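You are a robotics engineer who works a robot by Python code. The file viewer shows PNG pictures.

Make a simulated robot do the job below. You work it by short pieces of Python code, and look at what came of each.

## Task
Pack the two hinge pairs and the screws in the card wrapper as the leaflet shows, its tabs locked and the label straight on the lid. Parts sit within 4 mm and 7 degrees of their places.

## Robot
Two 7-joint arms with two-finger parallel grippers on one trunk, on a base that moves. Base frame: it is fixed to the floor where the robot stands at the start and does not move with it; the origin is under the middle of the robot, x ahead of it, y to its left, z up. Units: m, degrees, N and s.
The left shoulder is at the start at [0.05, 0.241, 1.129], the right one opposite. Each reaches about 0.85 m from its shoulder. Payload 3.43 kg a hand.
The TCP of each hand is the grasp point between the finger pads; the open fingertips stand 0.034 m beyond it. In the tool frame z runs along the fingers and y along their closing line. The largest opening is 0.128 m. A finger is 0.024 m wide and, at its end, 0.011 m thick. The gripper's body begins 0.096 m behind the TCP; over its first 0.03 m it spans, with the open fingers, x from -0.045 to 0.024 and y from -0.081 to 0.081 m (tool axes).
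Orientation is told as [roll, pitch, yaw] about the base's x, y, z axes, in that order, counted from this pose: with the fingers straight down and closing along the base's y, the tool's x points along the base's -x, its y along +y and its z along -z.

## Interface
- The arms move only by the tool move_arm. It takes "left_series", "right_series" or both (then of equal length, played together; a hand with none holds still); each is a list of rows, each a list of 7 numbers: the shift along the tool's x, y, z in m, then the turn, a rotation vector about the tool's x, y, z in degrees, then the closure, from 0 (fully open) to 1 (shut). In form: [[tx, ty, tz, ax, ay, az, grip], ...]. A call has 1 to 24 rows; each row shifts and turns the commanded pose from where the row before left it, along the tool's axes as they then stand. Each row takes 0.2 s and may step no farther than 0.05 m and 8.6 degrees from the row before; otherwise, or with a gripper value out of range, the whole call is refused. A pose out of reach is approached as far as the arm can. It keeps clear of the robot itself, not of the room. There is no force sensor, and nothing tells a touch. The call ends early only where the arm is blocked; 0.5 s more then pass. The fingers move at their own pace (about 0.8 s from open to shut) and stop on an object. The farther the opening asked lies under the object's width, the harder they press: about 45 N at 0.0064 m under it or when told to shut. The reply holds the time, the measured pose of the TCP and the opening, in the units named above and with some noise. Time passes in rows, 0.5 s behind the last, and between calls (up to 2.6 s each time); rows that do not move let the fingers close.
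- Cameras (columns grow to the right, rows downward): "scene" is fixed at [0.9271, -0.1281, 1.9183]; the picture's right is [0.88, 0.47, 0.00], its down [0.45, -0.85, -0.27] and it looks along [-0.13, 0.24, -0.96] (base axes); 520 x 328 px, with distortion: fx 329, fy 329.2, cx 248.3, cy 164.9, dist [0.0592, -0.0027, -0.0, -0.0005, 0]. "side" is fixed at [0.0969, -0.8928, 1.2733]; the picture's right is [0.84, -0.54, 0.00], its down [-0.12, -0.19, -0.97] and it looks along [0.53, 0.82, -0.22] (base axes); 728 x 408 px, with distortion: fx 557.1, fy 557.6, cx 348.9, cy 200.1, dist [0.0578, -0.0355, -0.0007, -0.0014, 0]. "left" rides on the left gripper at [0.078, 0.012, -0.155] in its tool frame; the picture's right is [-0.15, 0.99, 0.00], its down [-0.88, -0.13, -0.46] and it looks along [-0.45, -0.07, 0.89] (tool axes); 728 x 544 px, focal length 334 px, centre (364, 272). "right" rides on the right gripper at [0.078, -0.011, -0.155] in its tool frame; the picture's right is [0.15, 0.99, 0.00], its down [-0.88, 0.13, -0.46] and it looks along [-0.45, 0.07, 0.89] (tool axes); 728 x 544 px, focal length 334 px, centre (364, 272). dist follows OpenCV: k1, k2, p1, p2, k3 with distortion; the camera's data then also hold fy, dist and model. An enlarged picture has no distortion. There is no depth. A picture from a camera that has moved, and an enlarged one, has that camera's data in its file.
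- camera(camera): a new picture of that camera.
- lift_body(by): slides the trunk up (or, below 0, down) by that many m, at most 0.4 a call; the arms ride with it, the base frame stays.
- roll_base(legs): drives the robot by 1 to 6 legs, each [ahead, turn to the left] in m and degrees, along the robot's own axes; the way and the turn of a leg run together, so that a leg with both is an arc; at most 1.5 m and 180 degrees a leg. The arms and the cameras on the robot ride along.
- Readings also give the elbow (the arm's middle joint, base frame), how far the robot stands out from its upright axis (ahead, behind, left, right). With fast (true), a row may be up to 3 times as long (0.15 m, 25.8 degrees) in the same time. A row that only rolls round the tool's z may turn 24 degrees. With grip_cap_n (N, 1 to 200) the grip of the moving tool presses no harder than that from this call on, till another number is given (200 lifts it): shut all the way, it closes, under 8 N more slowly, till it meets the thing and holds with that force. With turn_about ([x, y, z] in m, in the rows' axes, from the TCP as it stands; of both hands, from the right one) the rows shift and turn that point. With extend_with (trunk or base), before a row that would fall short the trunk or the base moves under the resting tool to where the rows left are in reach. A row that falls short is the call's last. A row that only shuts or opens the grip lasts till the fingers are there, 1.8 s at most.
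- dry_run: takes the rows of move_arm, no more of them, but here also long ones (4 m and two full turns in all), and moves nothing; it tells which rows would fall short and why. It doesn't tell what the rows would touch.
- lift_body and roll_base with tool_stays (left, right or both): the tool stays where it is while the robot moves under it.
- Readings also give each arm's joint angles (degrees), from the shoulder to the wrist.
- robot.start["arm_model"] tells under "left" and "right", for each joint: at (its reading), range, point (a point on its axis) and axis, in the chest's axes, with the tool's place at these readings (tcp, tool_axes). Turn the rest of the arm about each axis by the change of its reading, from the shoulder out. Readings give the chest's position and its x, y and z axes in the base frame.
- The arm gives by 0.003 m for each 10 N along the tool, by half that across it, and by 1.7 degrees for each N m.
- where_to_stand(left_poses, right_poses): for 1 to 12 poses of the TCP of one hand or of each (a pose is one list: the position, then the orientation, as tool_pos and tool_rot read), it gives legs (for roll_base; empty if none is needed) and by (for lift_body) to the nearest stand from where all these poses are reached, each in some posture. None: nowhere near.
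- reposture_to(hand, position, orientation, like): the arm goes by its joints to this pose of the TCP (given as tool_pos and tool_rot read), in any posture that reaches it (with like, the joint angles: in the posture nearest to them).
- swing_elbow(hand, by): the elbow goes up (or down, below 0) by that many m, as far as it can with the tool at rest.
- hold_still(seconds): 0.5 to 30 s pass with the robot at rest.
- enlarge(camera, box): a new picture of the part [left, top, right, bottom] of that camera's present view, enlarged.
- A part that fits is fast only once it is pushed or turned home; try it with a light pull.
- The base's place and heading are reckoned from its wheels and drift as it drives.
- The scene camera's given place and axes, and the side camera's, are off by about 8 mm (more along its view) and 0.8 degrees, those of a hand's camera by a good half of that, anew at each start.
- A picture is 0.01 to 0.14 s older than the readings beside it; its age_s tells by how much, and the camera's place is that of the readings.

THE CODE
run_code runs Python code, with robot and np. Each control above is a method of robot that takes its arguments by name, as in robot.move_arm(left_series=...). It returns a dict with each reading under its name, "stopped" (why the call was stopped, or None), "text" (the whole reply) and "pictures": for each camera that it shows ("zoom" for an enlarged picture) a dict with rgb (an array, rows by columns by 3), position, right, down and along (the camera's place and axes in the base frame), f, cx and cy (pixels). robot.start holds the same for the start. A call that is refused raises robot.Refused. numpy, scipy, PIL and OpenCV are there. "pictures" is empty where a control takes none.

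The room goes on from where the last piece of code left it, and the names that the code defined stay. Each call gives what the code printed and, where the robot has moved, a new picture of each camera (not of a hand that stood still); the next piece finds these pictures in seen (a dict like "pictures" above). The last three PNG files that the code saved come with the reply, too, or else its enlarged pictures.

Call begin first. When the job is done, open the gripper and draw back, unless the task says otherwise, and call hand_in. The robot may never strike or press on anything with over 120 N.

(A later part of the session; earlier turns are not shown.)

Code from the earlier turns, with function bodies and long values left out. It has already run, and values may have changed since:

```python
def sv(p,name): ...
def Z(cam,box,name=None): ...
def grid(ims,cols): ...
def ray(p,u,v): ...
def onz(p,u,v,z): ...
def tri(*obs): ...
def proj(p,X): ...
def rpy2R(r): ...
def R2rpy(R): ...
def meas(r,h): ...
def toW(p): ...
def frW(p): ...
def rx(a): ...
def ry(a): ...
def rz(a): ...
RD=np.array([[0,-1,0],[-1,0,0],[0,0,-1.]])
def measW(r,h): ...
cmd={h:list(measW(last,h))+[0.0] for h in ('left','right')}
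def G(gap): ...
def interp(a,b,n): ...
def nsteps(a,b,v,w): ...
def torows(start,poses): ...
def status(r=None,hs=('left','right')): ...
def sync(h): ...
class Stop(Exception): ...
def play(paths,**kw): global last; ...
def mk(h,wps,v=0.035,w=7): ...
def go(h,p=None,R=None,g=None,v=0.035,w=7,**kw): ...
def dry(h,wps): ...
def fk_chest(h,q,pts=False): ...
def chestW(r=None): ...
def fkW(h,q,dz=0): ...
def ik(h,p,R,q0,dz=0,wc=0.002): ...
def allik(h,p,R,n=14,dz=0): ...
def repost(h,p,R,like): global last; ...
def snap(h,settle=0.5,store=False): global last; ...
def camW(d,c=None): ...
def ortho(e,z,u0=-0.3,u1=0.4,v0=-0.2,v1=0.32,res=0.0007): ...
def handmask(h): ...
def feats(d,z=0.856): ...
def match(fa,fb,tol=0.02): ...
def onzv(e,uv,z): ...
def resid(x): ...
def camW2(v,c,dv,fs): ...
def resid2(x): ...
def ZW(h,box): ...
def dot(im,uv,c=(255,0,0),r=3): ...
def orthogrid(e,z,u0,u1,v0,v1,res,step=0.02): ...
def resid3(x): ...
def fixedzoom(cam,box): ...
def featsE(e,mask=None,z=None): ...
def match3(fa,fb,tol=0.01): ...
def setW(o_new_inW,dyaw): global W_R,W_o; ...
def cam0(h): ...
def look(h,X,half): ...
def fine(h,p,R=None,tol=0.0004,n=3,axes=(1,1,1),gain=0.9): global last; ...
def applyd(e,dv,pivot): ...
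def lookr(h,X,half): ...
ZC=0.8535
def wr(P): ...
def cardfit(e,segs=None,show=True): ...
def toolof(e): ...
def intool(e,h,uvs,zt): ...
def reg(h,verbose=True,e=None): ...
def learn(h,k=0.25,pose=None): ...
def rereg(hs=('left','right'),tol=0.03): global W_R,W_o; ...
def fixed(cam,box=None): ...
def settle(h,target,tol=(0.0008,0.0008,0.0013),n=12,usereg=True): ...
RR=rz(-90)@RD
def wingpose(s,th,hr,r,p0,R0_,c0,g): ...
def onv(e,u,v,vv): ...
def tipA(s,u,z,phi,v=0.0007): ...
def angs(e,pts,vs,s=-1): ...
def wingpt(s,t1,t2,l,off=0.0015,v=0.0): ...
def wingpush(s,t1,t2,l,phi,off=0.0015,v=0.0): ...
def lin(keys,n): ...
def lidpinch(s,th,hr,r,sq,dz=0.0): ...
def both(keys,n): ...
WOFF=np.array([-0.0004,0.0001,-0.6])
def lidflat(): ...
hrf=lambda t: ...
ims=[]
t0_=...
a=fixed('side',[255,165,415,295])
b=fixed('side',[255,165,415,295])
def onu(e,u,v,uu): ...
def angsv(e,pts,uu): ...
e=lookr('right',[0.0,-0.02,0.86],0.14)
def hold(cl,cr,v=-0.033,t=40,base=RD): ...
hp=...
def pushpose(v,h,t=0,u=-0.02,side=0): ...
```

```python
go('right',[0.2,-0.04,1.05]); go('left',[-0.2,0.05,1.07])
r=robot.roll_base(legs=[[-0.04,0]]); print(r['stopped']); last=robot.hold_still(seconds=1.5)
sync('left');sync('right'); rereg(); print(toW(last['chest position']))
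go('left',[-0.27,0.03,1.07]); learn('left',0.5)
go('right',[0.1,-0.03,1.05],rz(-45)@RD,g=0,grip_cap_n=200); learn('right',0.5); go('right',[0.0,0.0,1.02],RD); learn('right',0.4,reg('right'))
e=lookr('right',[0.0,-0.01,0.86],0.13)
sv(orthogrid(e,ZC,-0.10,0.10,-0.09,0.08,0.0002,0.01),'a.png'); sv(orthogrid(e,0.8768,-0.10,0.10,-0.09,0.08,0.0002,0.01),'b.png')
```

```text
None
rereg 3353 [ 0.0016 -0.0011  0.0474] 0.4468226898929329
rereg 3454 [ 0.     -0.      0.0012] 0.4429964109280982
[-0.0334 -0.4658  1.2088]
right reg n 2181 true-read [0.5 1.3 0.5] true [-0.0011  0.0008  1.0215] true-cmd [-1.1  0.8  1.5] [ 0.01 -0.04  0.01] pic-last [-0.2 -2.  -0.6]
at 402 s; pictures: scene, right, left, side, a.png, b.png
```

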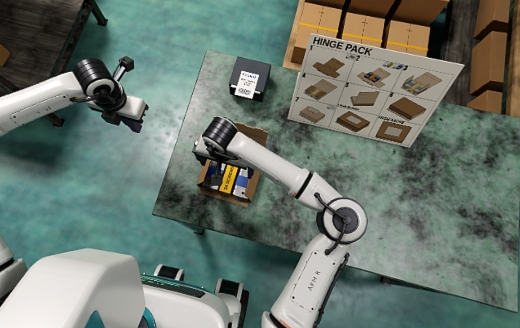

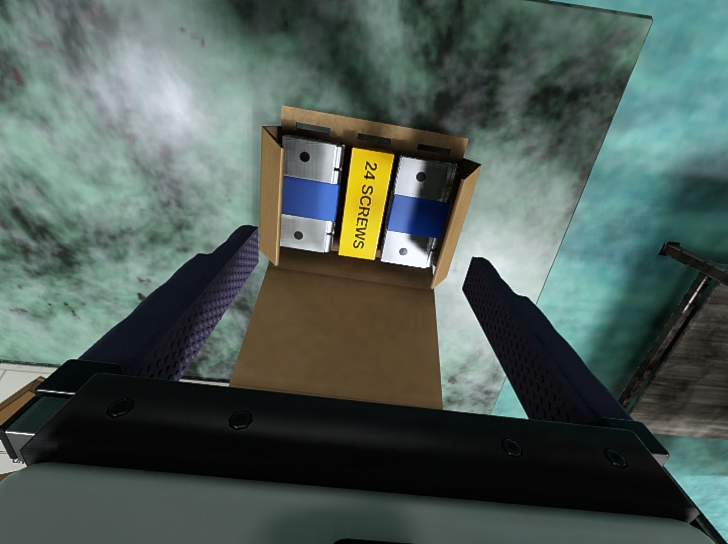

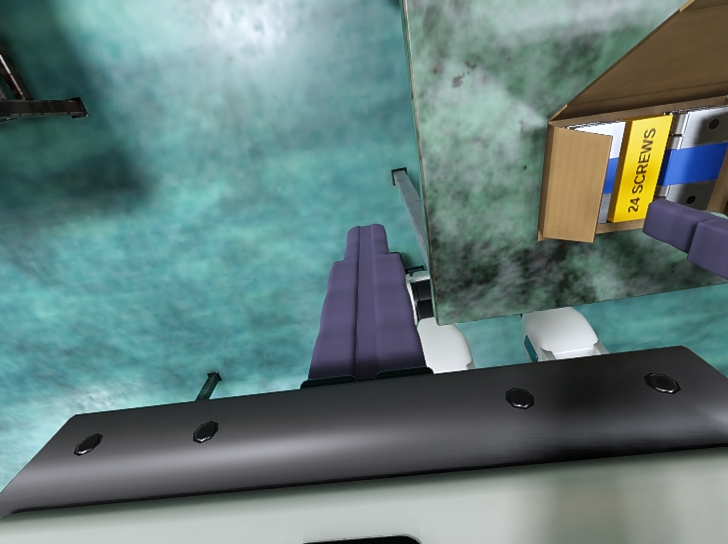

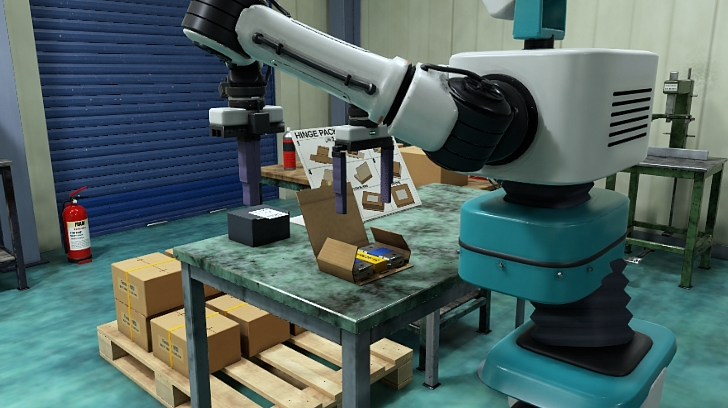

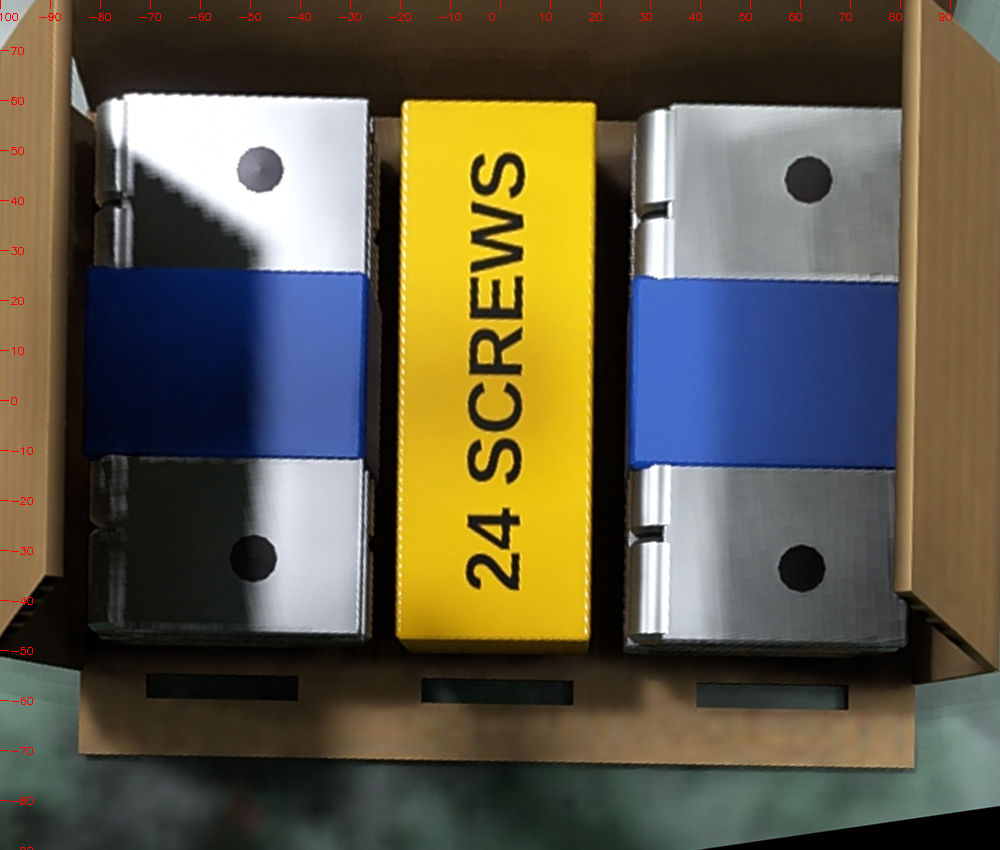

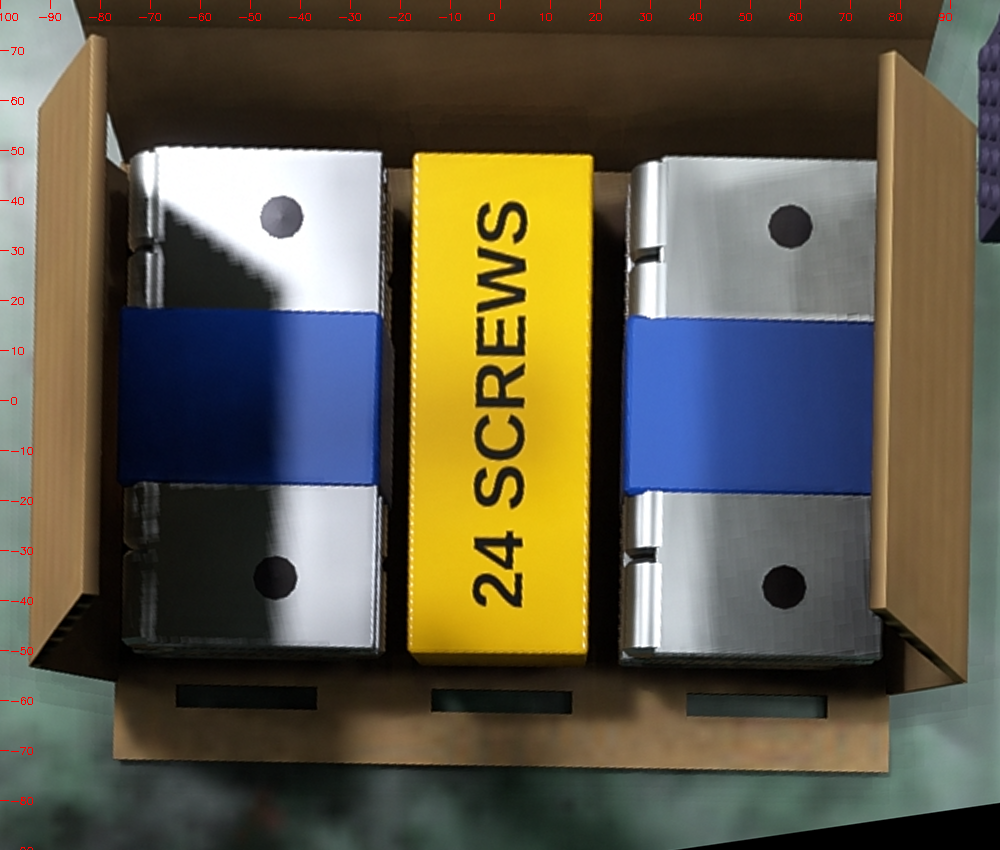

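```python
WOFF=np.array([0.00055,-0.00025,-1.0])
def seq(h,fn,keys,n,**kw): return play({h:[fn(*k) for k in lin(keys,n)]},**kw)
hf=lambda a,b,c,d,v=-0.033,t=40:hold((a,b),(c,d),v,t)
print(dry('right',[x[:2] for x in [hf(-82,110,43,137),hf(-82,57,43,84),hf(-48,44,75,80),hf(-48,44,79,57),hf(-49,32,49,32),hf(-49,36,49,36,-0.10)]]))
x0=hf(-82,110,43,137); go('right',x0[0],x0[1],g=x0[2]); learn('right',0.3)
seq('right',hf,[(-82,110,43,137),(-82,58,43,85)],[4]); status(hs=('right',))
ims=[fixed('side',[290,190,430,290])['rgb'],cam0('right')['rgb']]
seq('right',hf,[(-82,58,43,85),(-64,54,61,84),(-48,45,75,81)],[3,3]); status(hs=('right',))
ims+=[fixed('side',[290,190,430,290])['rgb'],cam0('right')['rgb']]
sv(grid(ims,2),'a.png')
```

```text
every row is in reach
right p [-0.0286 -0.0454  0.9578] err mm [-1.7  0.1  1.3] rot [-0.   0.1 -0.4] gap 0.1279 q [100.4, 3.3, -112.7, 117.6, -120.7, 95.1, -62.0] elb [ 0.19 -0.09  1.26]
right p [ 0.0033 -0.0456  0.9468] err mm [-0.5  0.4 -0.6] rot [-0.2  0.3 -0. ] gap 0.1279 q [100.6, 5.5, -116.0, 120.4, -121.4, 95.8, -62.6] elb [ 0.2  -0.1   1.26]
at 407 s; pictures: scene, right, side, a.png
```

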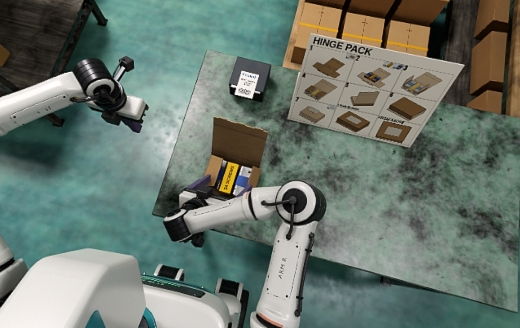

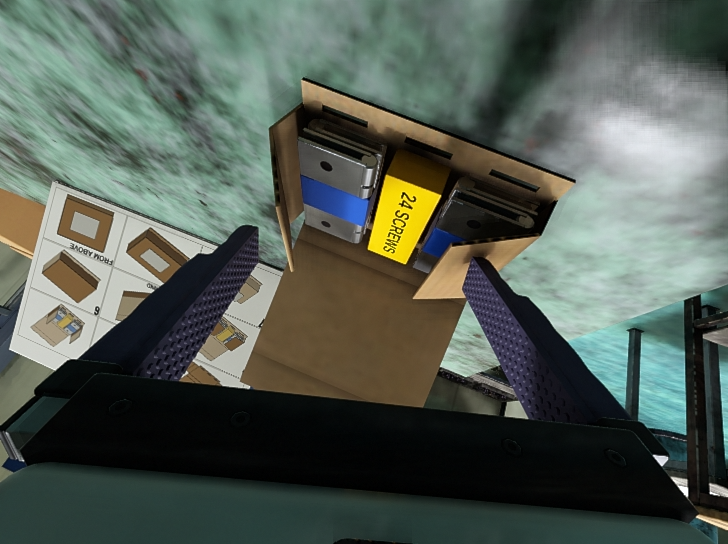

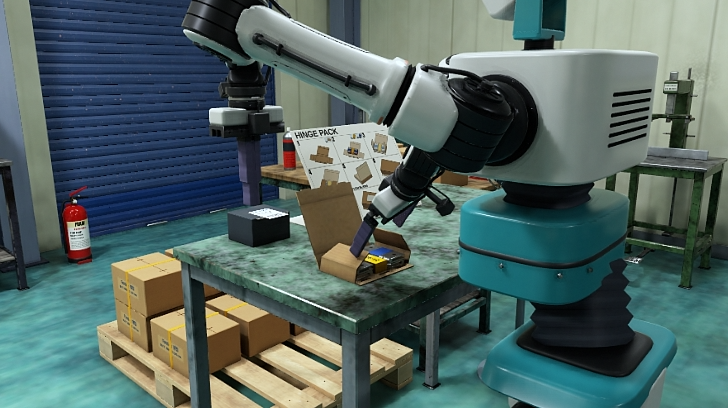

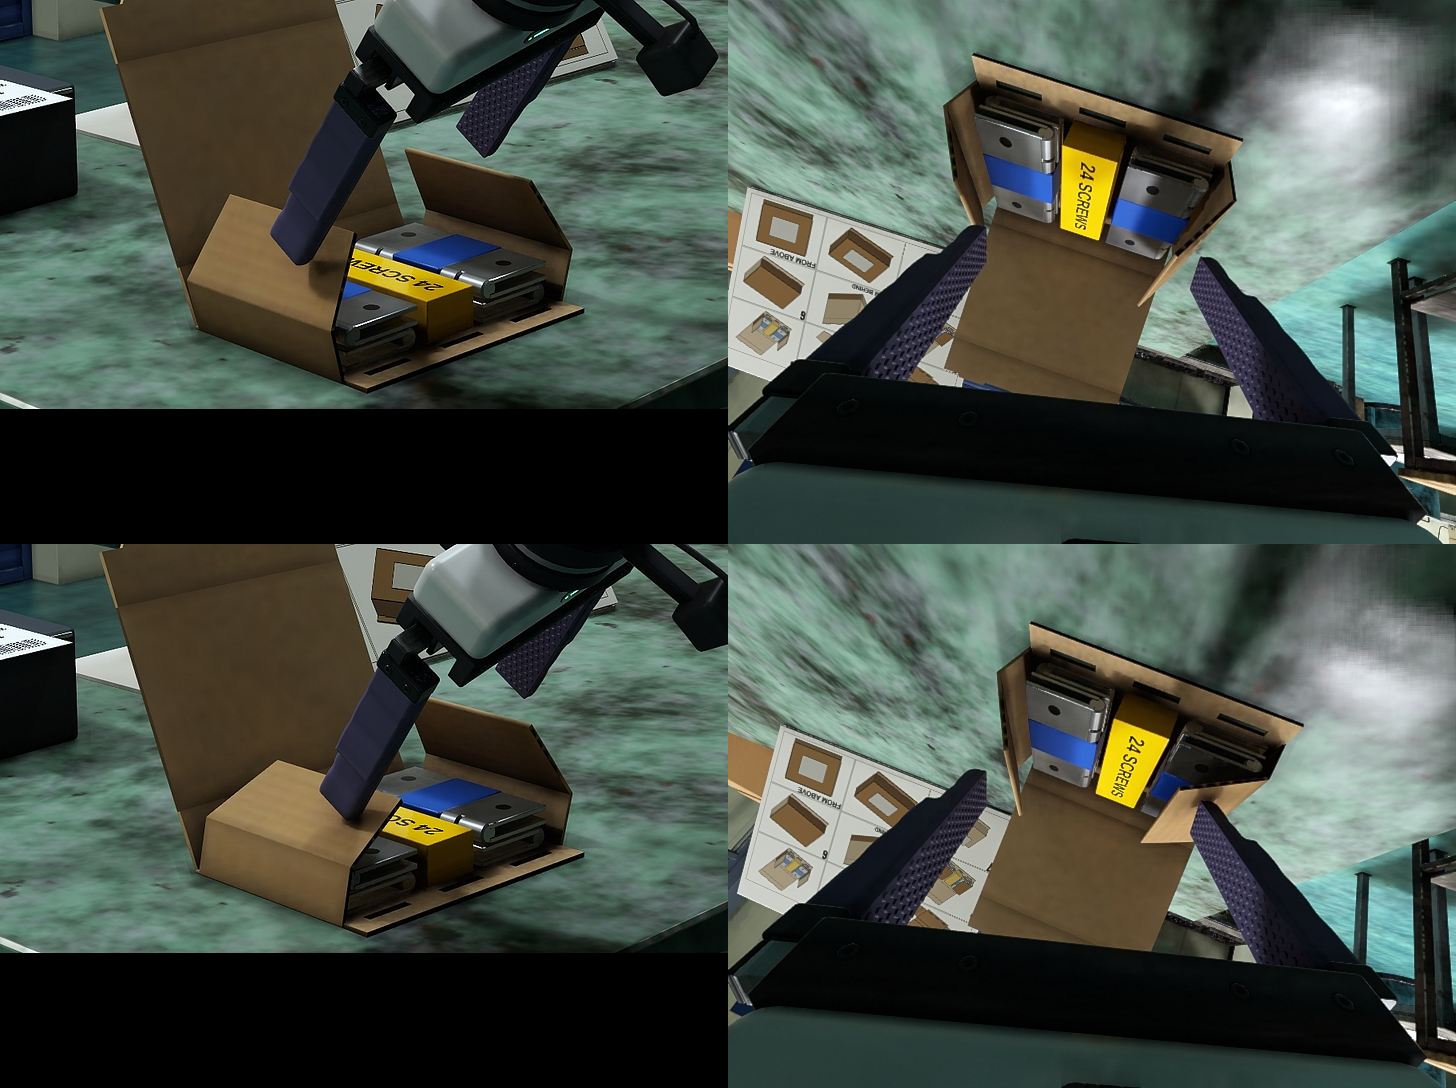

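```python
def withg(x,gap): return (x[0],x[1],G(gap/1000))
play({'right':[withg(hf(*k),128) for k in lin([(-48,45,75,81),(-48,45,79,59),(-58,50,70,55)],[3,2])]})
play({'right':[withg(hf(*k),g) for k,g in [((-58,50,64,52),121),((-57,48,57,48),114),((-54,44,54,44),108),((-51,40,51,40),102),((-51,37,51,37),102),((-51,34.5,51,34.5),102),((-51,32.5,51,32.5),102)]]}); status(hs=('right',))
b=fixed('side',[300,215,420,290]); e=look('right',[0,-0.04,0.875],0.11)
sv(grid([b['rgb'],e['rgb'][::-1,::-1]],2),'a.png')
```

```text
right p [-0.0008 -0.0447  0.9184] err mm [-0.6  1.2  0.1] rot [ 0.2  0.3 -0. ] gap 0.1019 q [96.2, 14.5, -119.0, 126.6, -136.9, 86.6, -52.9] elb [ 0.25 -0.09  1.23]
at 410 s; pictures: scene, right, side, a.png
```

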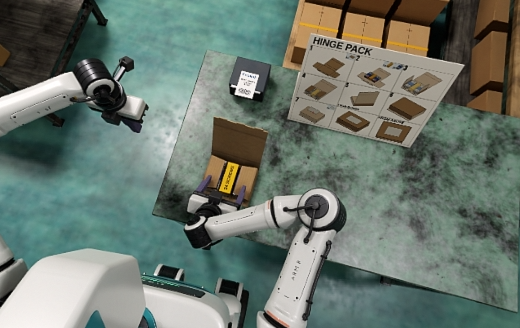

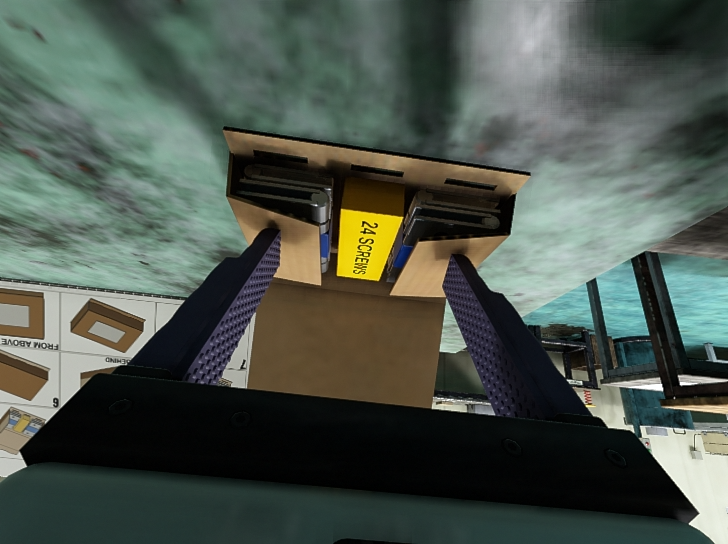

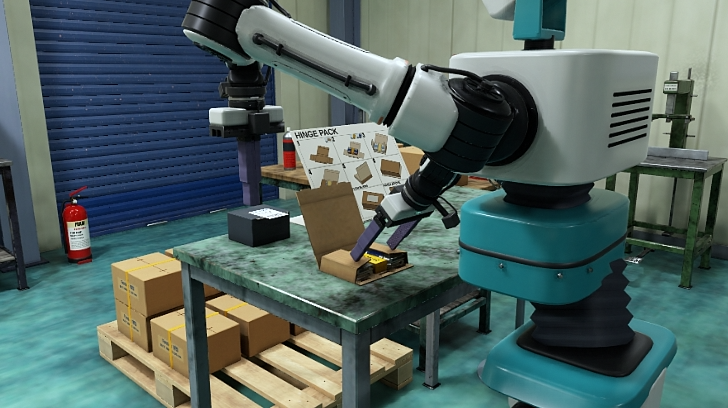

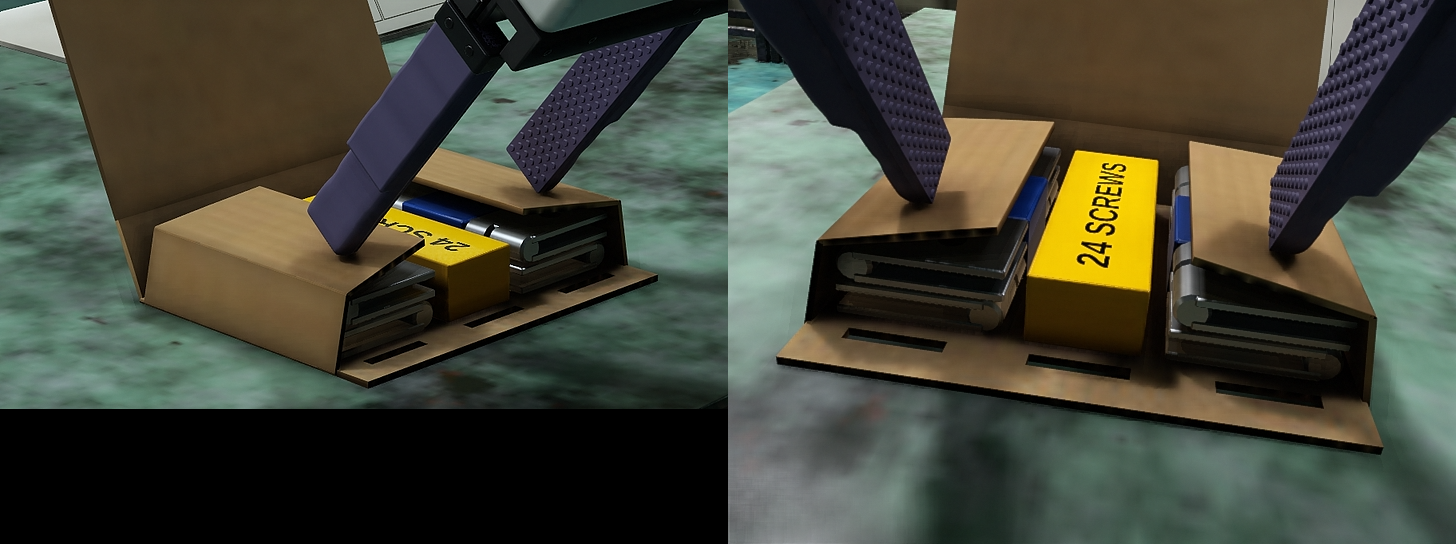

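```python
play({'right':[withg(hf(-51,h_,51,h_),g) for h_,g in [(31,102),(31,107),(31,107),(30.5,112),(30.5,112),(30,116),(30,116)]]}); status(hs=('right',))
b=fixed('side',[300,215,420,290]); e=look('right',[0,-0.04,0.875],0.11)
sv(grid([b['rgb'],e['rgb'][::-1,::-1]],2),'a.png')
```

```text
right p [-0.001  -0.0467  0.9178] err mm [-0.8 -0.8  2. ] rot [-0.2  0.1 -0. ] gap 0.1154 q [95.9, 14.2, -119.1, 126.3, -137.0, 86.5, -52.8] elb [ 0.25 -0.09  1.23]
at 412 s; pictures: scene, right, side, a.png
```

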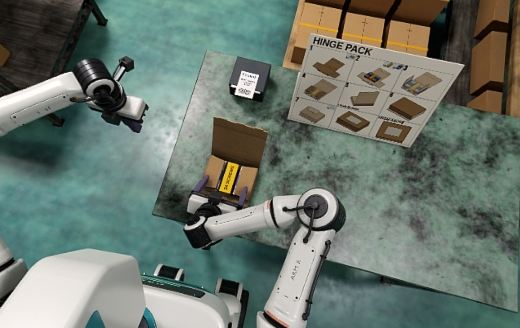

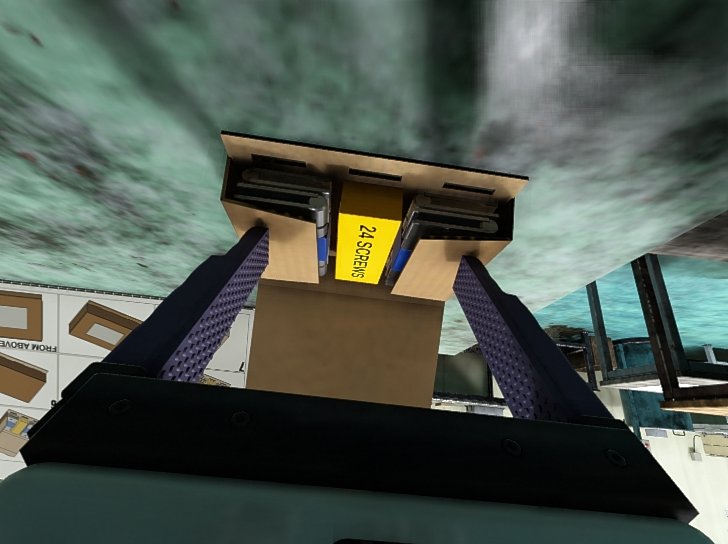

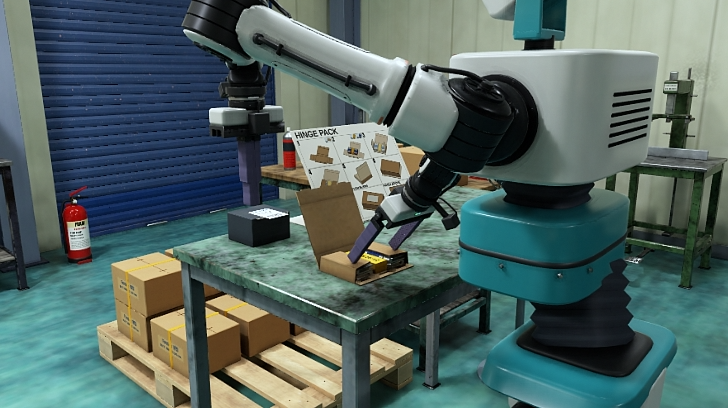

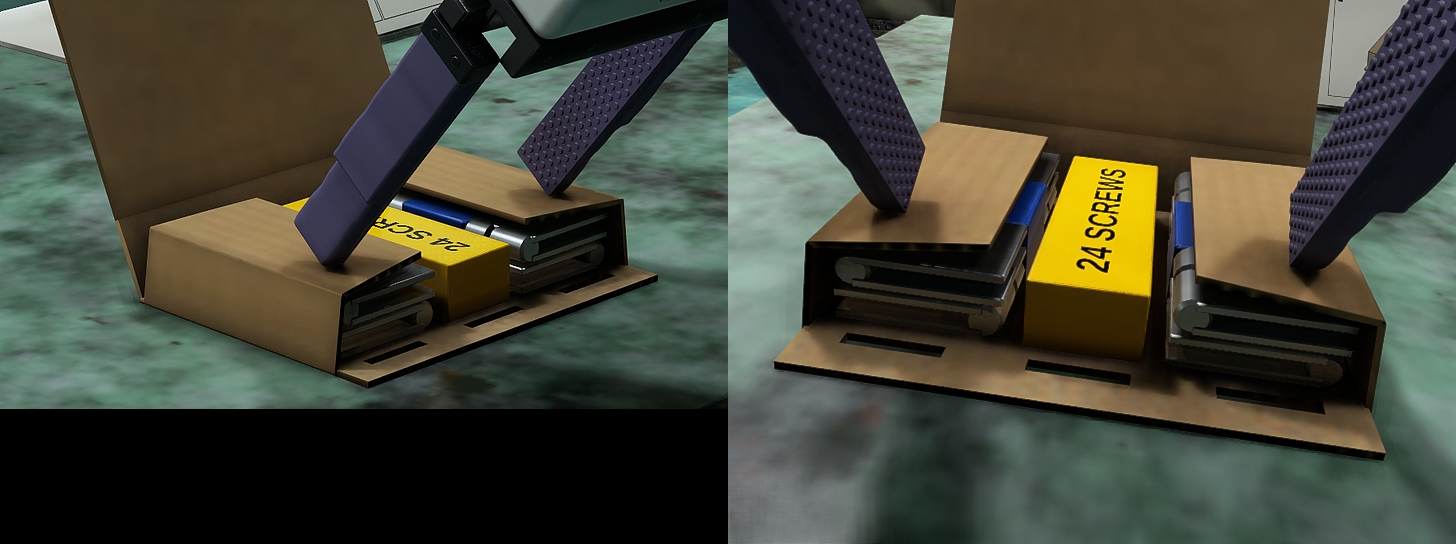

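```python
def wingmeas(e,L,Rr):
    for s,pts in((-1,L),(1,Rr)):
        P=[]
        for (x_,y_),v in zip(pts,(-0.055,-0.055,-0.047)):
            o,d=ray(e,727-x_+.5,543-y_+.5); Q=rz(WOFF[2]).T; o=Q@(o-[WOFF[0],WOFF[1],0]); d=Q@d; P.append(o+d*(v-o[1])/d[1])
        P=np.array(P); dd=np.diff(P,axis=0); print(np.round(P*1000,1).tolist(),np.degrees(np.arctan2(dd[:,2],s*dd[:,0]))%360)
wingmeas(e,[(75,325),(78,243),(263,245)],[(643,408),(656,322),(467,277)])
play({'right':[withg(hf(-51,h_,51,h_),g) for h_,g in [(29.3,116),(29.3,122),(29.3,122),(29.3,128),(29.3,128)]]}); status(hs=('right',))
last=robot.hold_still(seconds=15)
b=fixed('side',[300,215,420,290]); e=look('right',[0,-0.04,0.875],0.11)
sv(grid([b['rgb'],e['rgb'][::-1,::-1]],2),'a.png')
```

```text
[[-84.4, -55.0, 852.0], [-80.8, -55.0, 881.0], [-29.1, -47.0, 883.8]] [ 96.9408 176.9515]
[[85.4, -55.0, 851.7], [81.6, -55.0, 881.0], [30.4, -47.0, 882.3]] [ 97.4693 178.5638]
right p [-0.0009 -0.046   0.9161] err mm [-0.7 -0.1  1. ] rot [ 0.   0.2 -0.1] gap 0.1273 q [95.9, 14.3, -119.2, 126.4, -137.2, 86.5, -52.8] elb [ 0.25 -0.09  1.23]
at 428 s; pictures: scene, right, side, a.png
```

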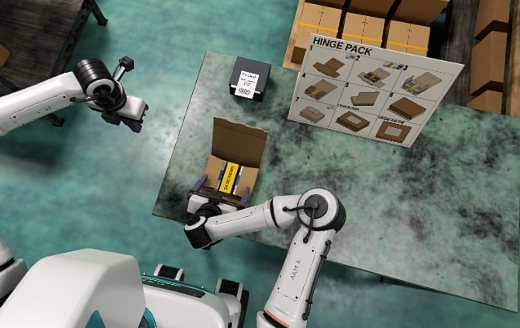

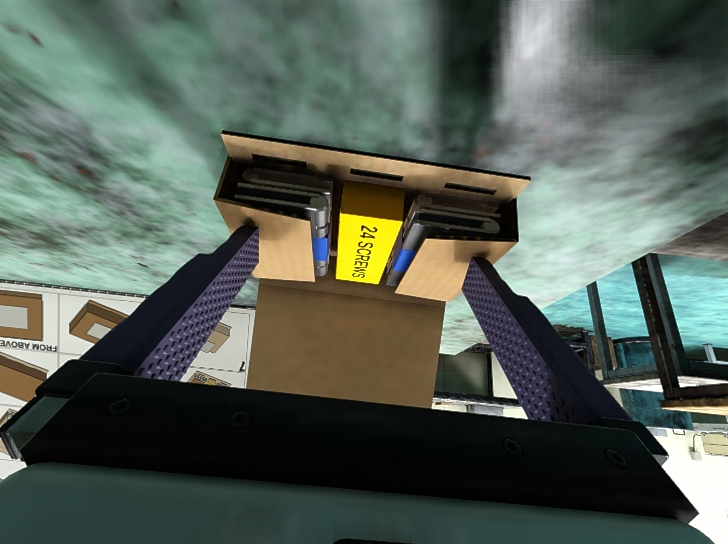

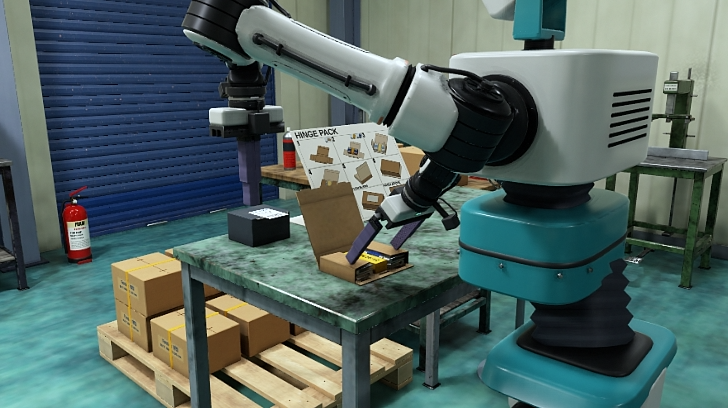

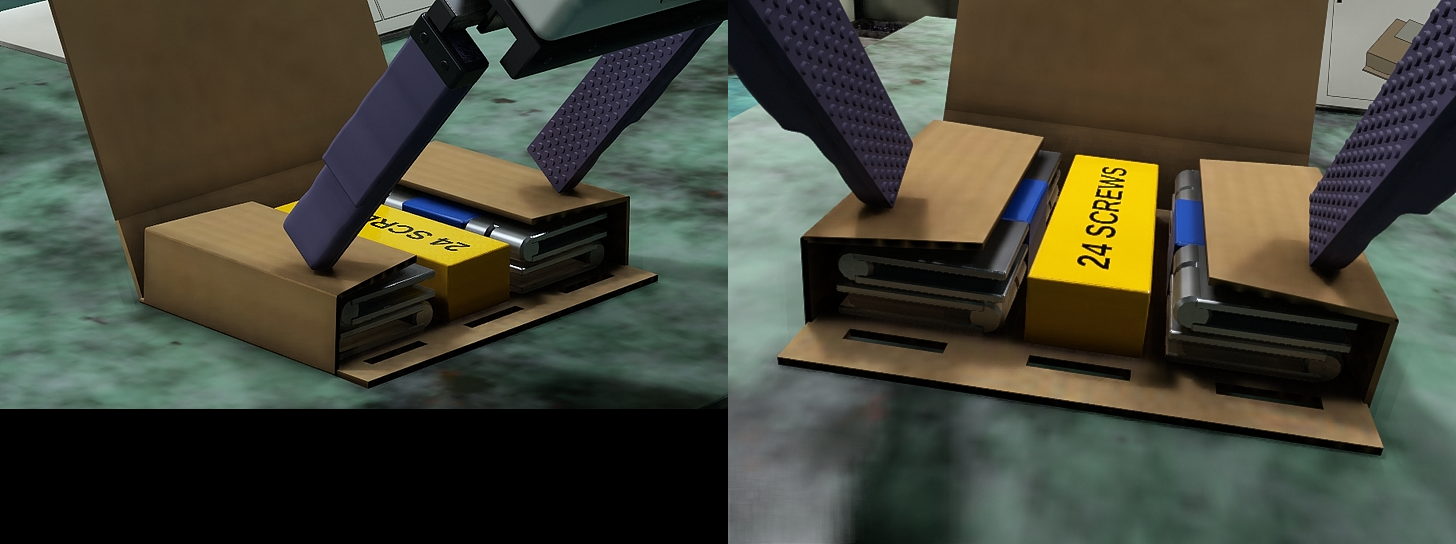

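```python
wingmeas(e,[(77,322),(73,237),(255,243)],[(641,402),(669,321),(481,276)])
play({'right':[withg(hf(-51,28.3,51,28.3),128)]})
pf=lambda v,h,t:pushpose(v/1000,h/1000,t,u=-0.012)
def lidpt(psi,l=72,B=(56,33.5),off=1.5):
    a=np.radians(psi); return (B[0]+l*np.cos(a)+off*np.sin(a),B[1]+l*np.sin(a)-off*np.cos(a))
go('left',g=G(0.04),grip_cap_n=200)
path=[pf(135,215,15),pf(158,112,15),pf(100,108,8),pf(62,105,0)]+[pf(*lidpt(a),0) for a in (110,125,142)]
print(dry('left',[([-0.15,0.1,1.11],None)]+[x[:2] for x in path]))
go('left',[-0.15,0.1,1.11]); go('left',path[0][0],path[0][1]); learn('left',0.4); status(hs=('left',))
go('left',path[1][0],path[1][1],v=0.02); status(hs=('left',)); learn('left',0.3)
sv(fixed('side',[245,130,445,295]),'a.png')
```

```text
[[-83.8, -55.0, 853.1], [-82.3, -55.0, 882.6], [-31.6, -47.0, 883.9]] [ 93.0306 178.5183]
[[84.0, -55.0, 853.7], [84.5, -55.0, 881.8], [34.0, -47.0, 883.1]] [ 89.056  178.5219]
every row is in reach
left p [-0.0093  0.1384  1.1011] err mm [-0.1  0.4 -1.1] rot [-0.2  0.2  0. ] gap 0.0401 q [112.9, -12.8, -113.7, 39.6, -64.3, 80.0, 44.2] elb [-0.21 -0.14  1.32]
left p [-0.0112  0.1621  0.9997] err mm [-2.6  1.3 -0.2] rot [ 0.1 -0.  -0. ] gap 0.0401 q [101.5, -14.9, -117.6, 35.2, -68.8, 71.2, 43.2] elb [-0.2  -0.13  1.26]
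at 435 s; pictures: scene, left, side, a.png
```

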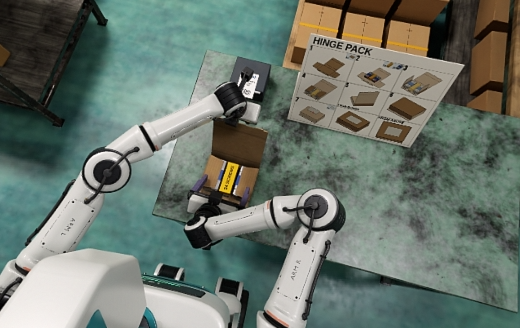

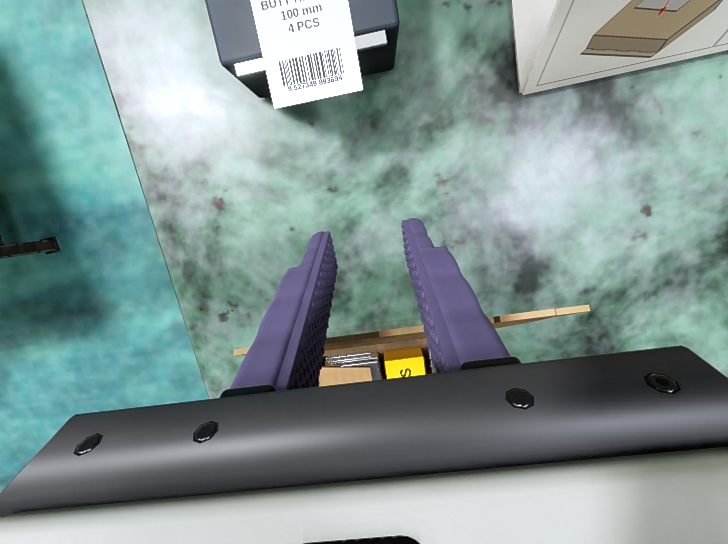

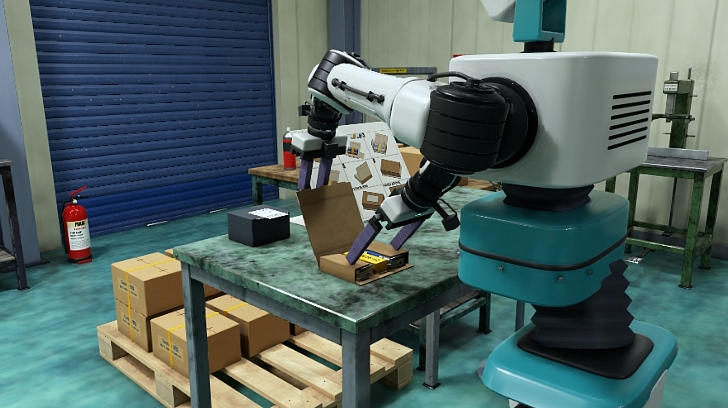

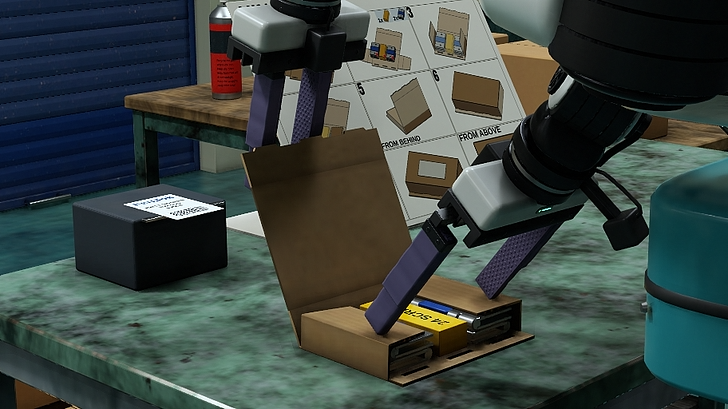

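```python
lab1=cam0('left'); ims=[]
BOX=[270,150,440,295]
seq('left',pf,[(158,112,15),(100,108,8),(62,105,0)],[6,5]); ims.append(fixed('side',BOX)['rgb']); status(hs=('left',))
seq('left',pf,[(62,105,0),(*lidpt(110),0)],[4]); ims.append(fixed('side',BOX)['rgb'])
play({'left':[pf(*lidpt(a),0) for a in (115,120,125)]}); ims.append(fixed('side',BOX)['rgb'])
play({'left':[pf(*lidpt(a),0) for a in (130,135,140)]}); b=fixed('side',BOX); ims.append(b['rgb']); status()
sv(grid(ims,2),'a.png')
```

```text
left p [-0.0112  0.0733  0.9913] err mm [-1.  -0.7  0.3] rot [ 0.4 -0.3 -0. ] gap 0.0401 q [104.0, -8.6, -113.9, 50.9, -62.5, 79.1, 49.7] elb [-0.23 -0.13  1.27]
left p [-0.0105  0.0136  0.9667] err mm [ 0.7 -0.1 -0.2] rot [-0.1  0.   0.1] gap 0.0401 q [108.0, -3.4, -116.7, 71.7, -62.7, 71.1, 61.9] elb [-0.26 -0.13  1.29]
right p [ 0.0005 -0.0467  0.9155] err mm [ 0.7 -0.8  1.4] rot [ 0.1  0.1 -0. ] gap 0.1274 q [96.3, 14.4, -118.9, 126.6, -136.7, 86.7, -53.0] elb [ 0.25 -0.09  1.23]
at 441 s; pictures: scene, left, side, a.png
```

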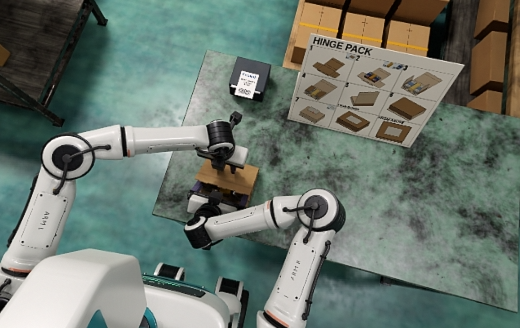

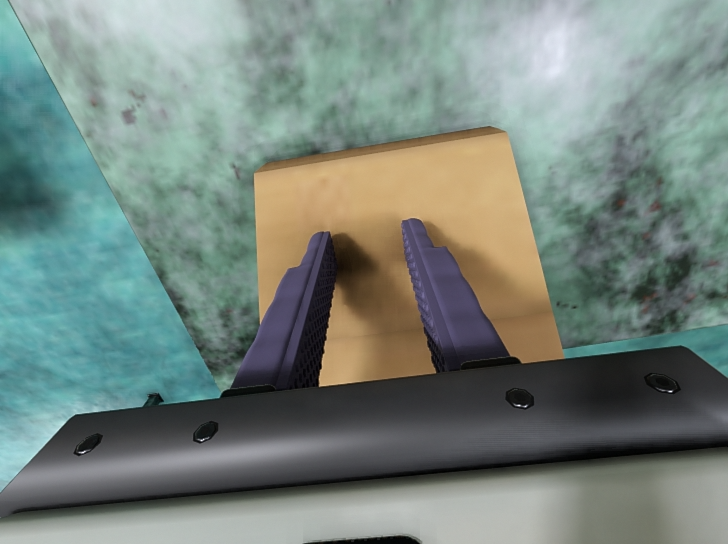

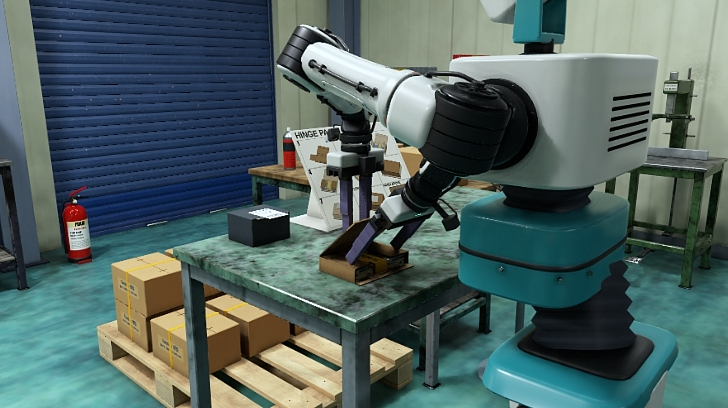

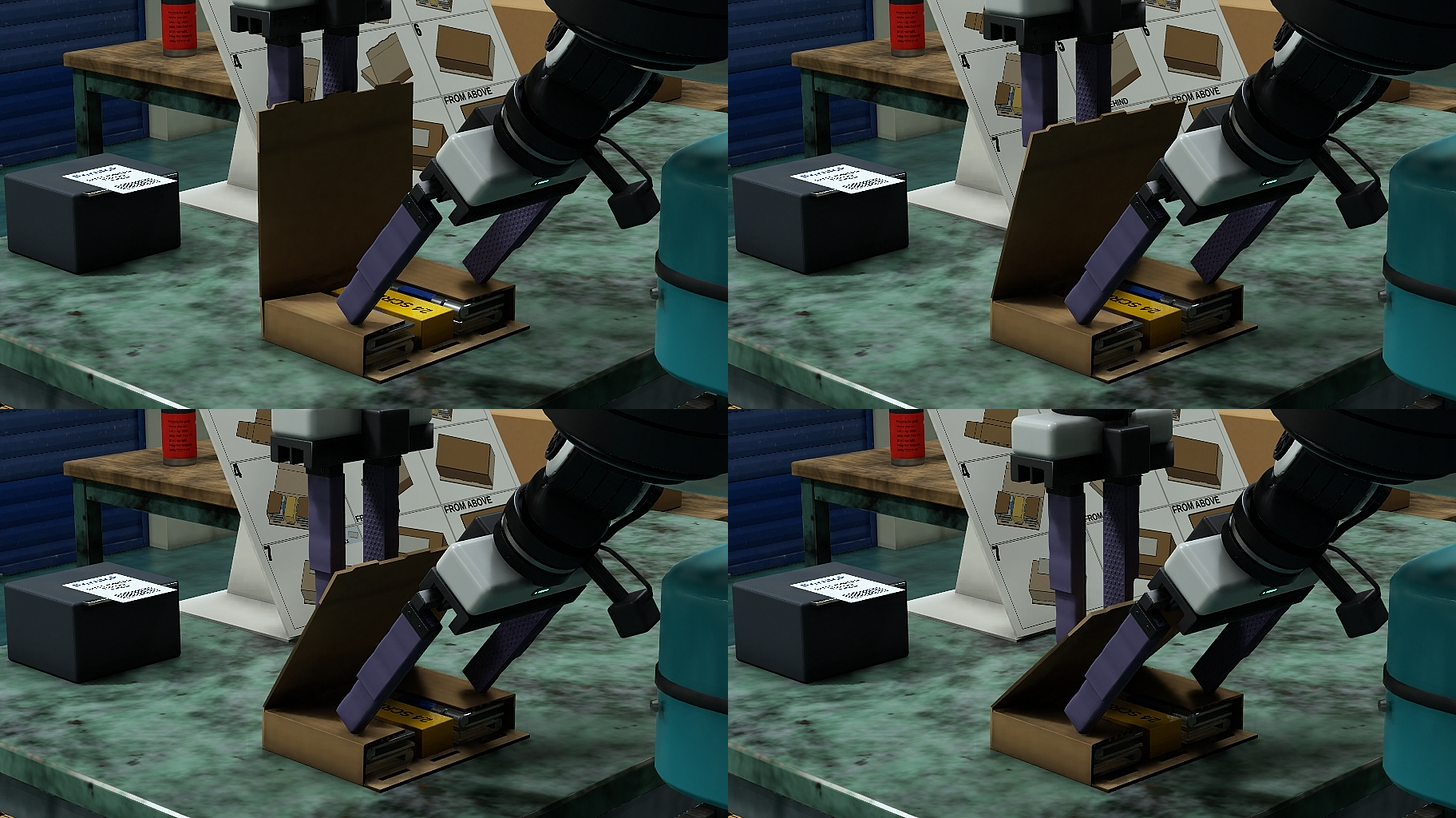

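```python
def hc(u,v,h,gap,t=40): 
    x=hold((u-30,h),(u+30,h),v/1000,t); return (x[0],x[1],G(gap/1000))
wps=[hc(0,-36,38,128),hc(0,-85,42,128),hc(60,-90,45,100),hc(150,-90,50,60)]
print(dry('right',[x[:2] for x in wps]))
play({'right':mk('right',wps[:2],v=0.008)})
ims=[fixed('side',[300,200,430,290])['rgb'],look('right',[0,-0.03,0.885],0.12)['rgb'][::-1,::-1]]
play({'right':mk('right',wps[2:],v=0.02)}); status(hs=('right',))
play({'left':[pf(*lidpt(a),0) for a in (145,150,155,160,165,170,173,176)]}); status(hs=('left',))
b=fixed('side',[300,215,420,290]); ims+=[b['rgb'],look('right',[0,-0.05,0.875],0.14)['rgb'][::-1,::-1]]
sv(grid(ims,2),'a.png')
```

```text
right hand would fall short: row 4 (row 4: joint 4 at its end (1 is at the shoulder); short by 0.088 m and 0.0 degrees; the last pose is in reach with the trunk moved by -0.3 m; with extend_with the robot looks for a place from which the rows are in reach)
right p [ 0.061  -0.105   0.9317] err mm [-87.7   0.5  -4.1] rot [0.  0.2 0.1] gap 0.0606 q [98.8, 21.7, -122.8, 144.4, -140.3, 93.6, -45.5] elb [ 0.29 -0.11  1.24]
left p [-0.0117 -0.0025  0.9286] err mm [-0.2  1.3  2.6] rot [-0.1  0.   0.2] gap 0.0401 q [105.6, -3.3, -119.1, 76.0, -65.6, 66.3, 65.8] elb [-0.26 -0.13  1.28]
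at 446 s; pictures: scene, right, left, side, a.png
```

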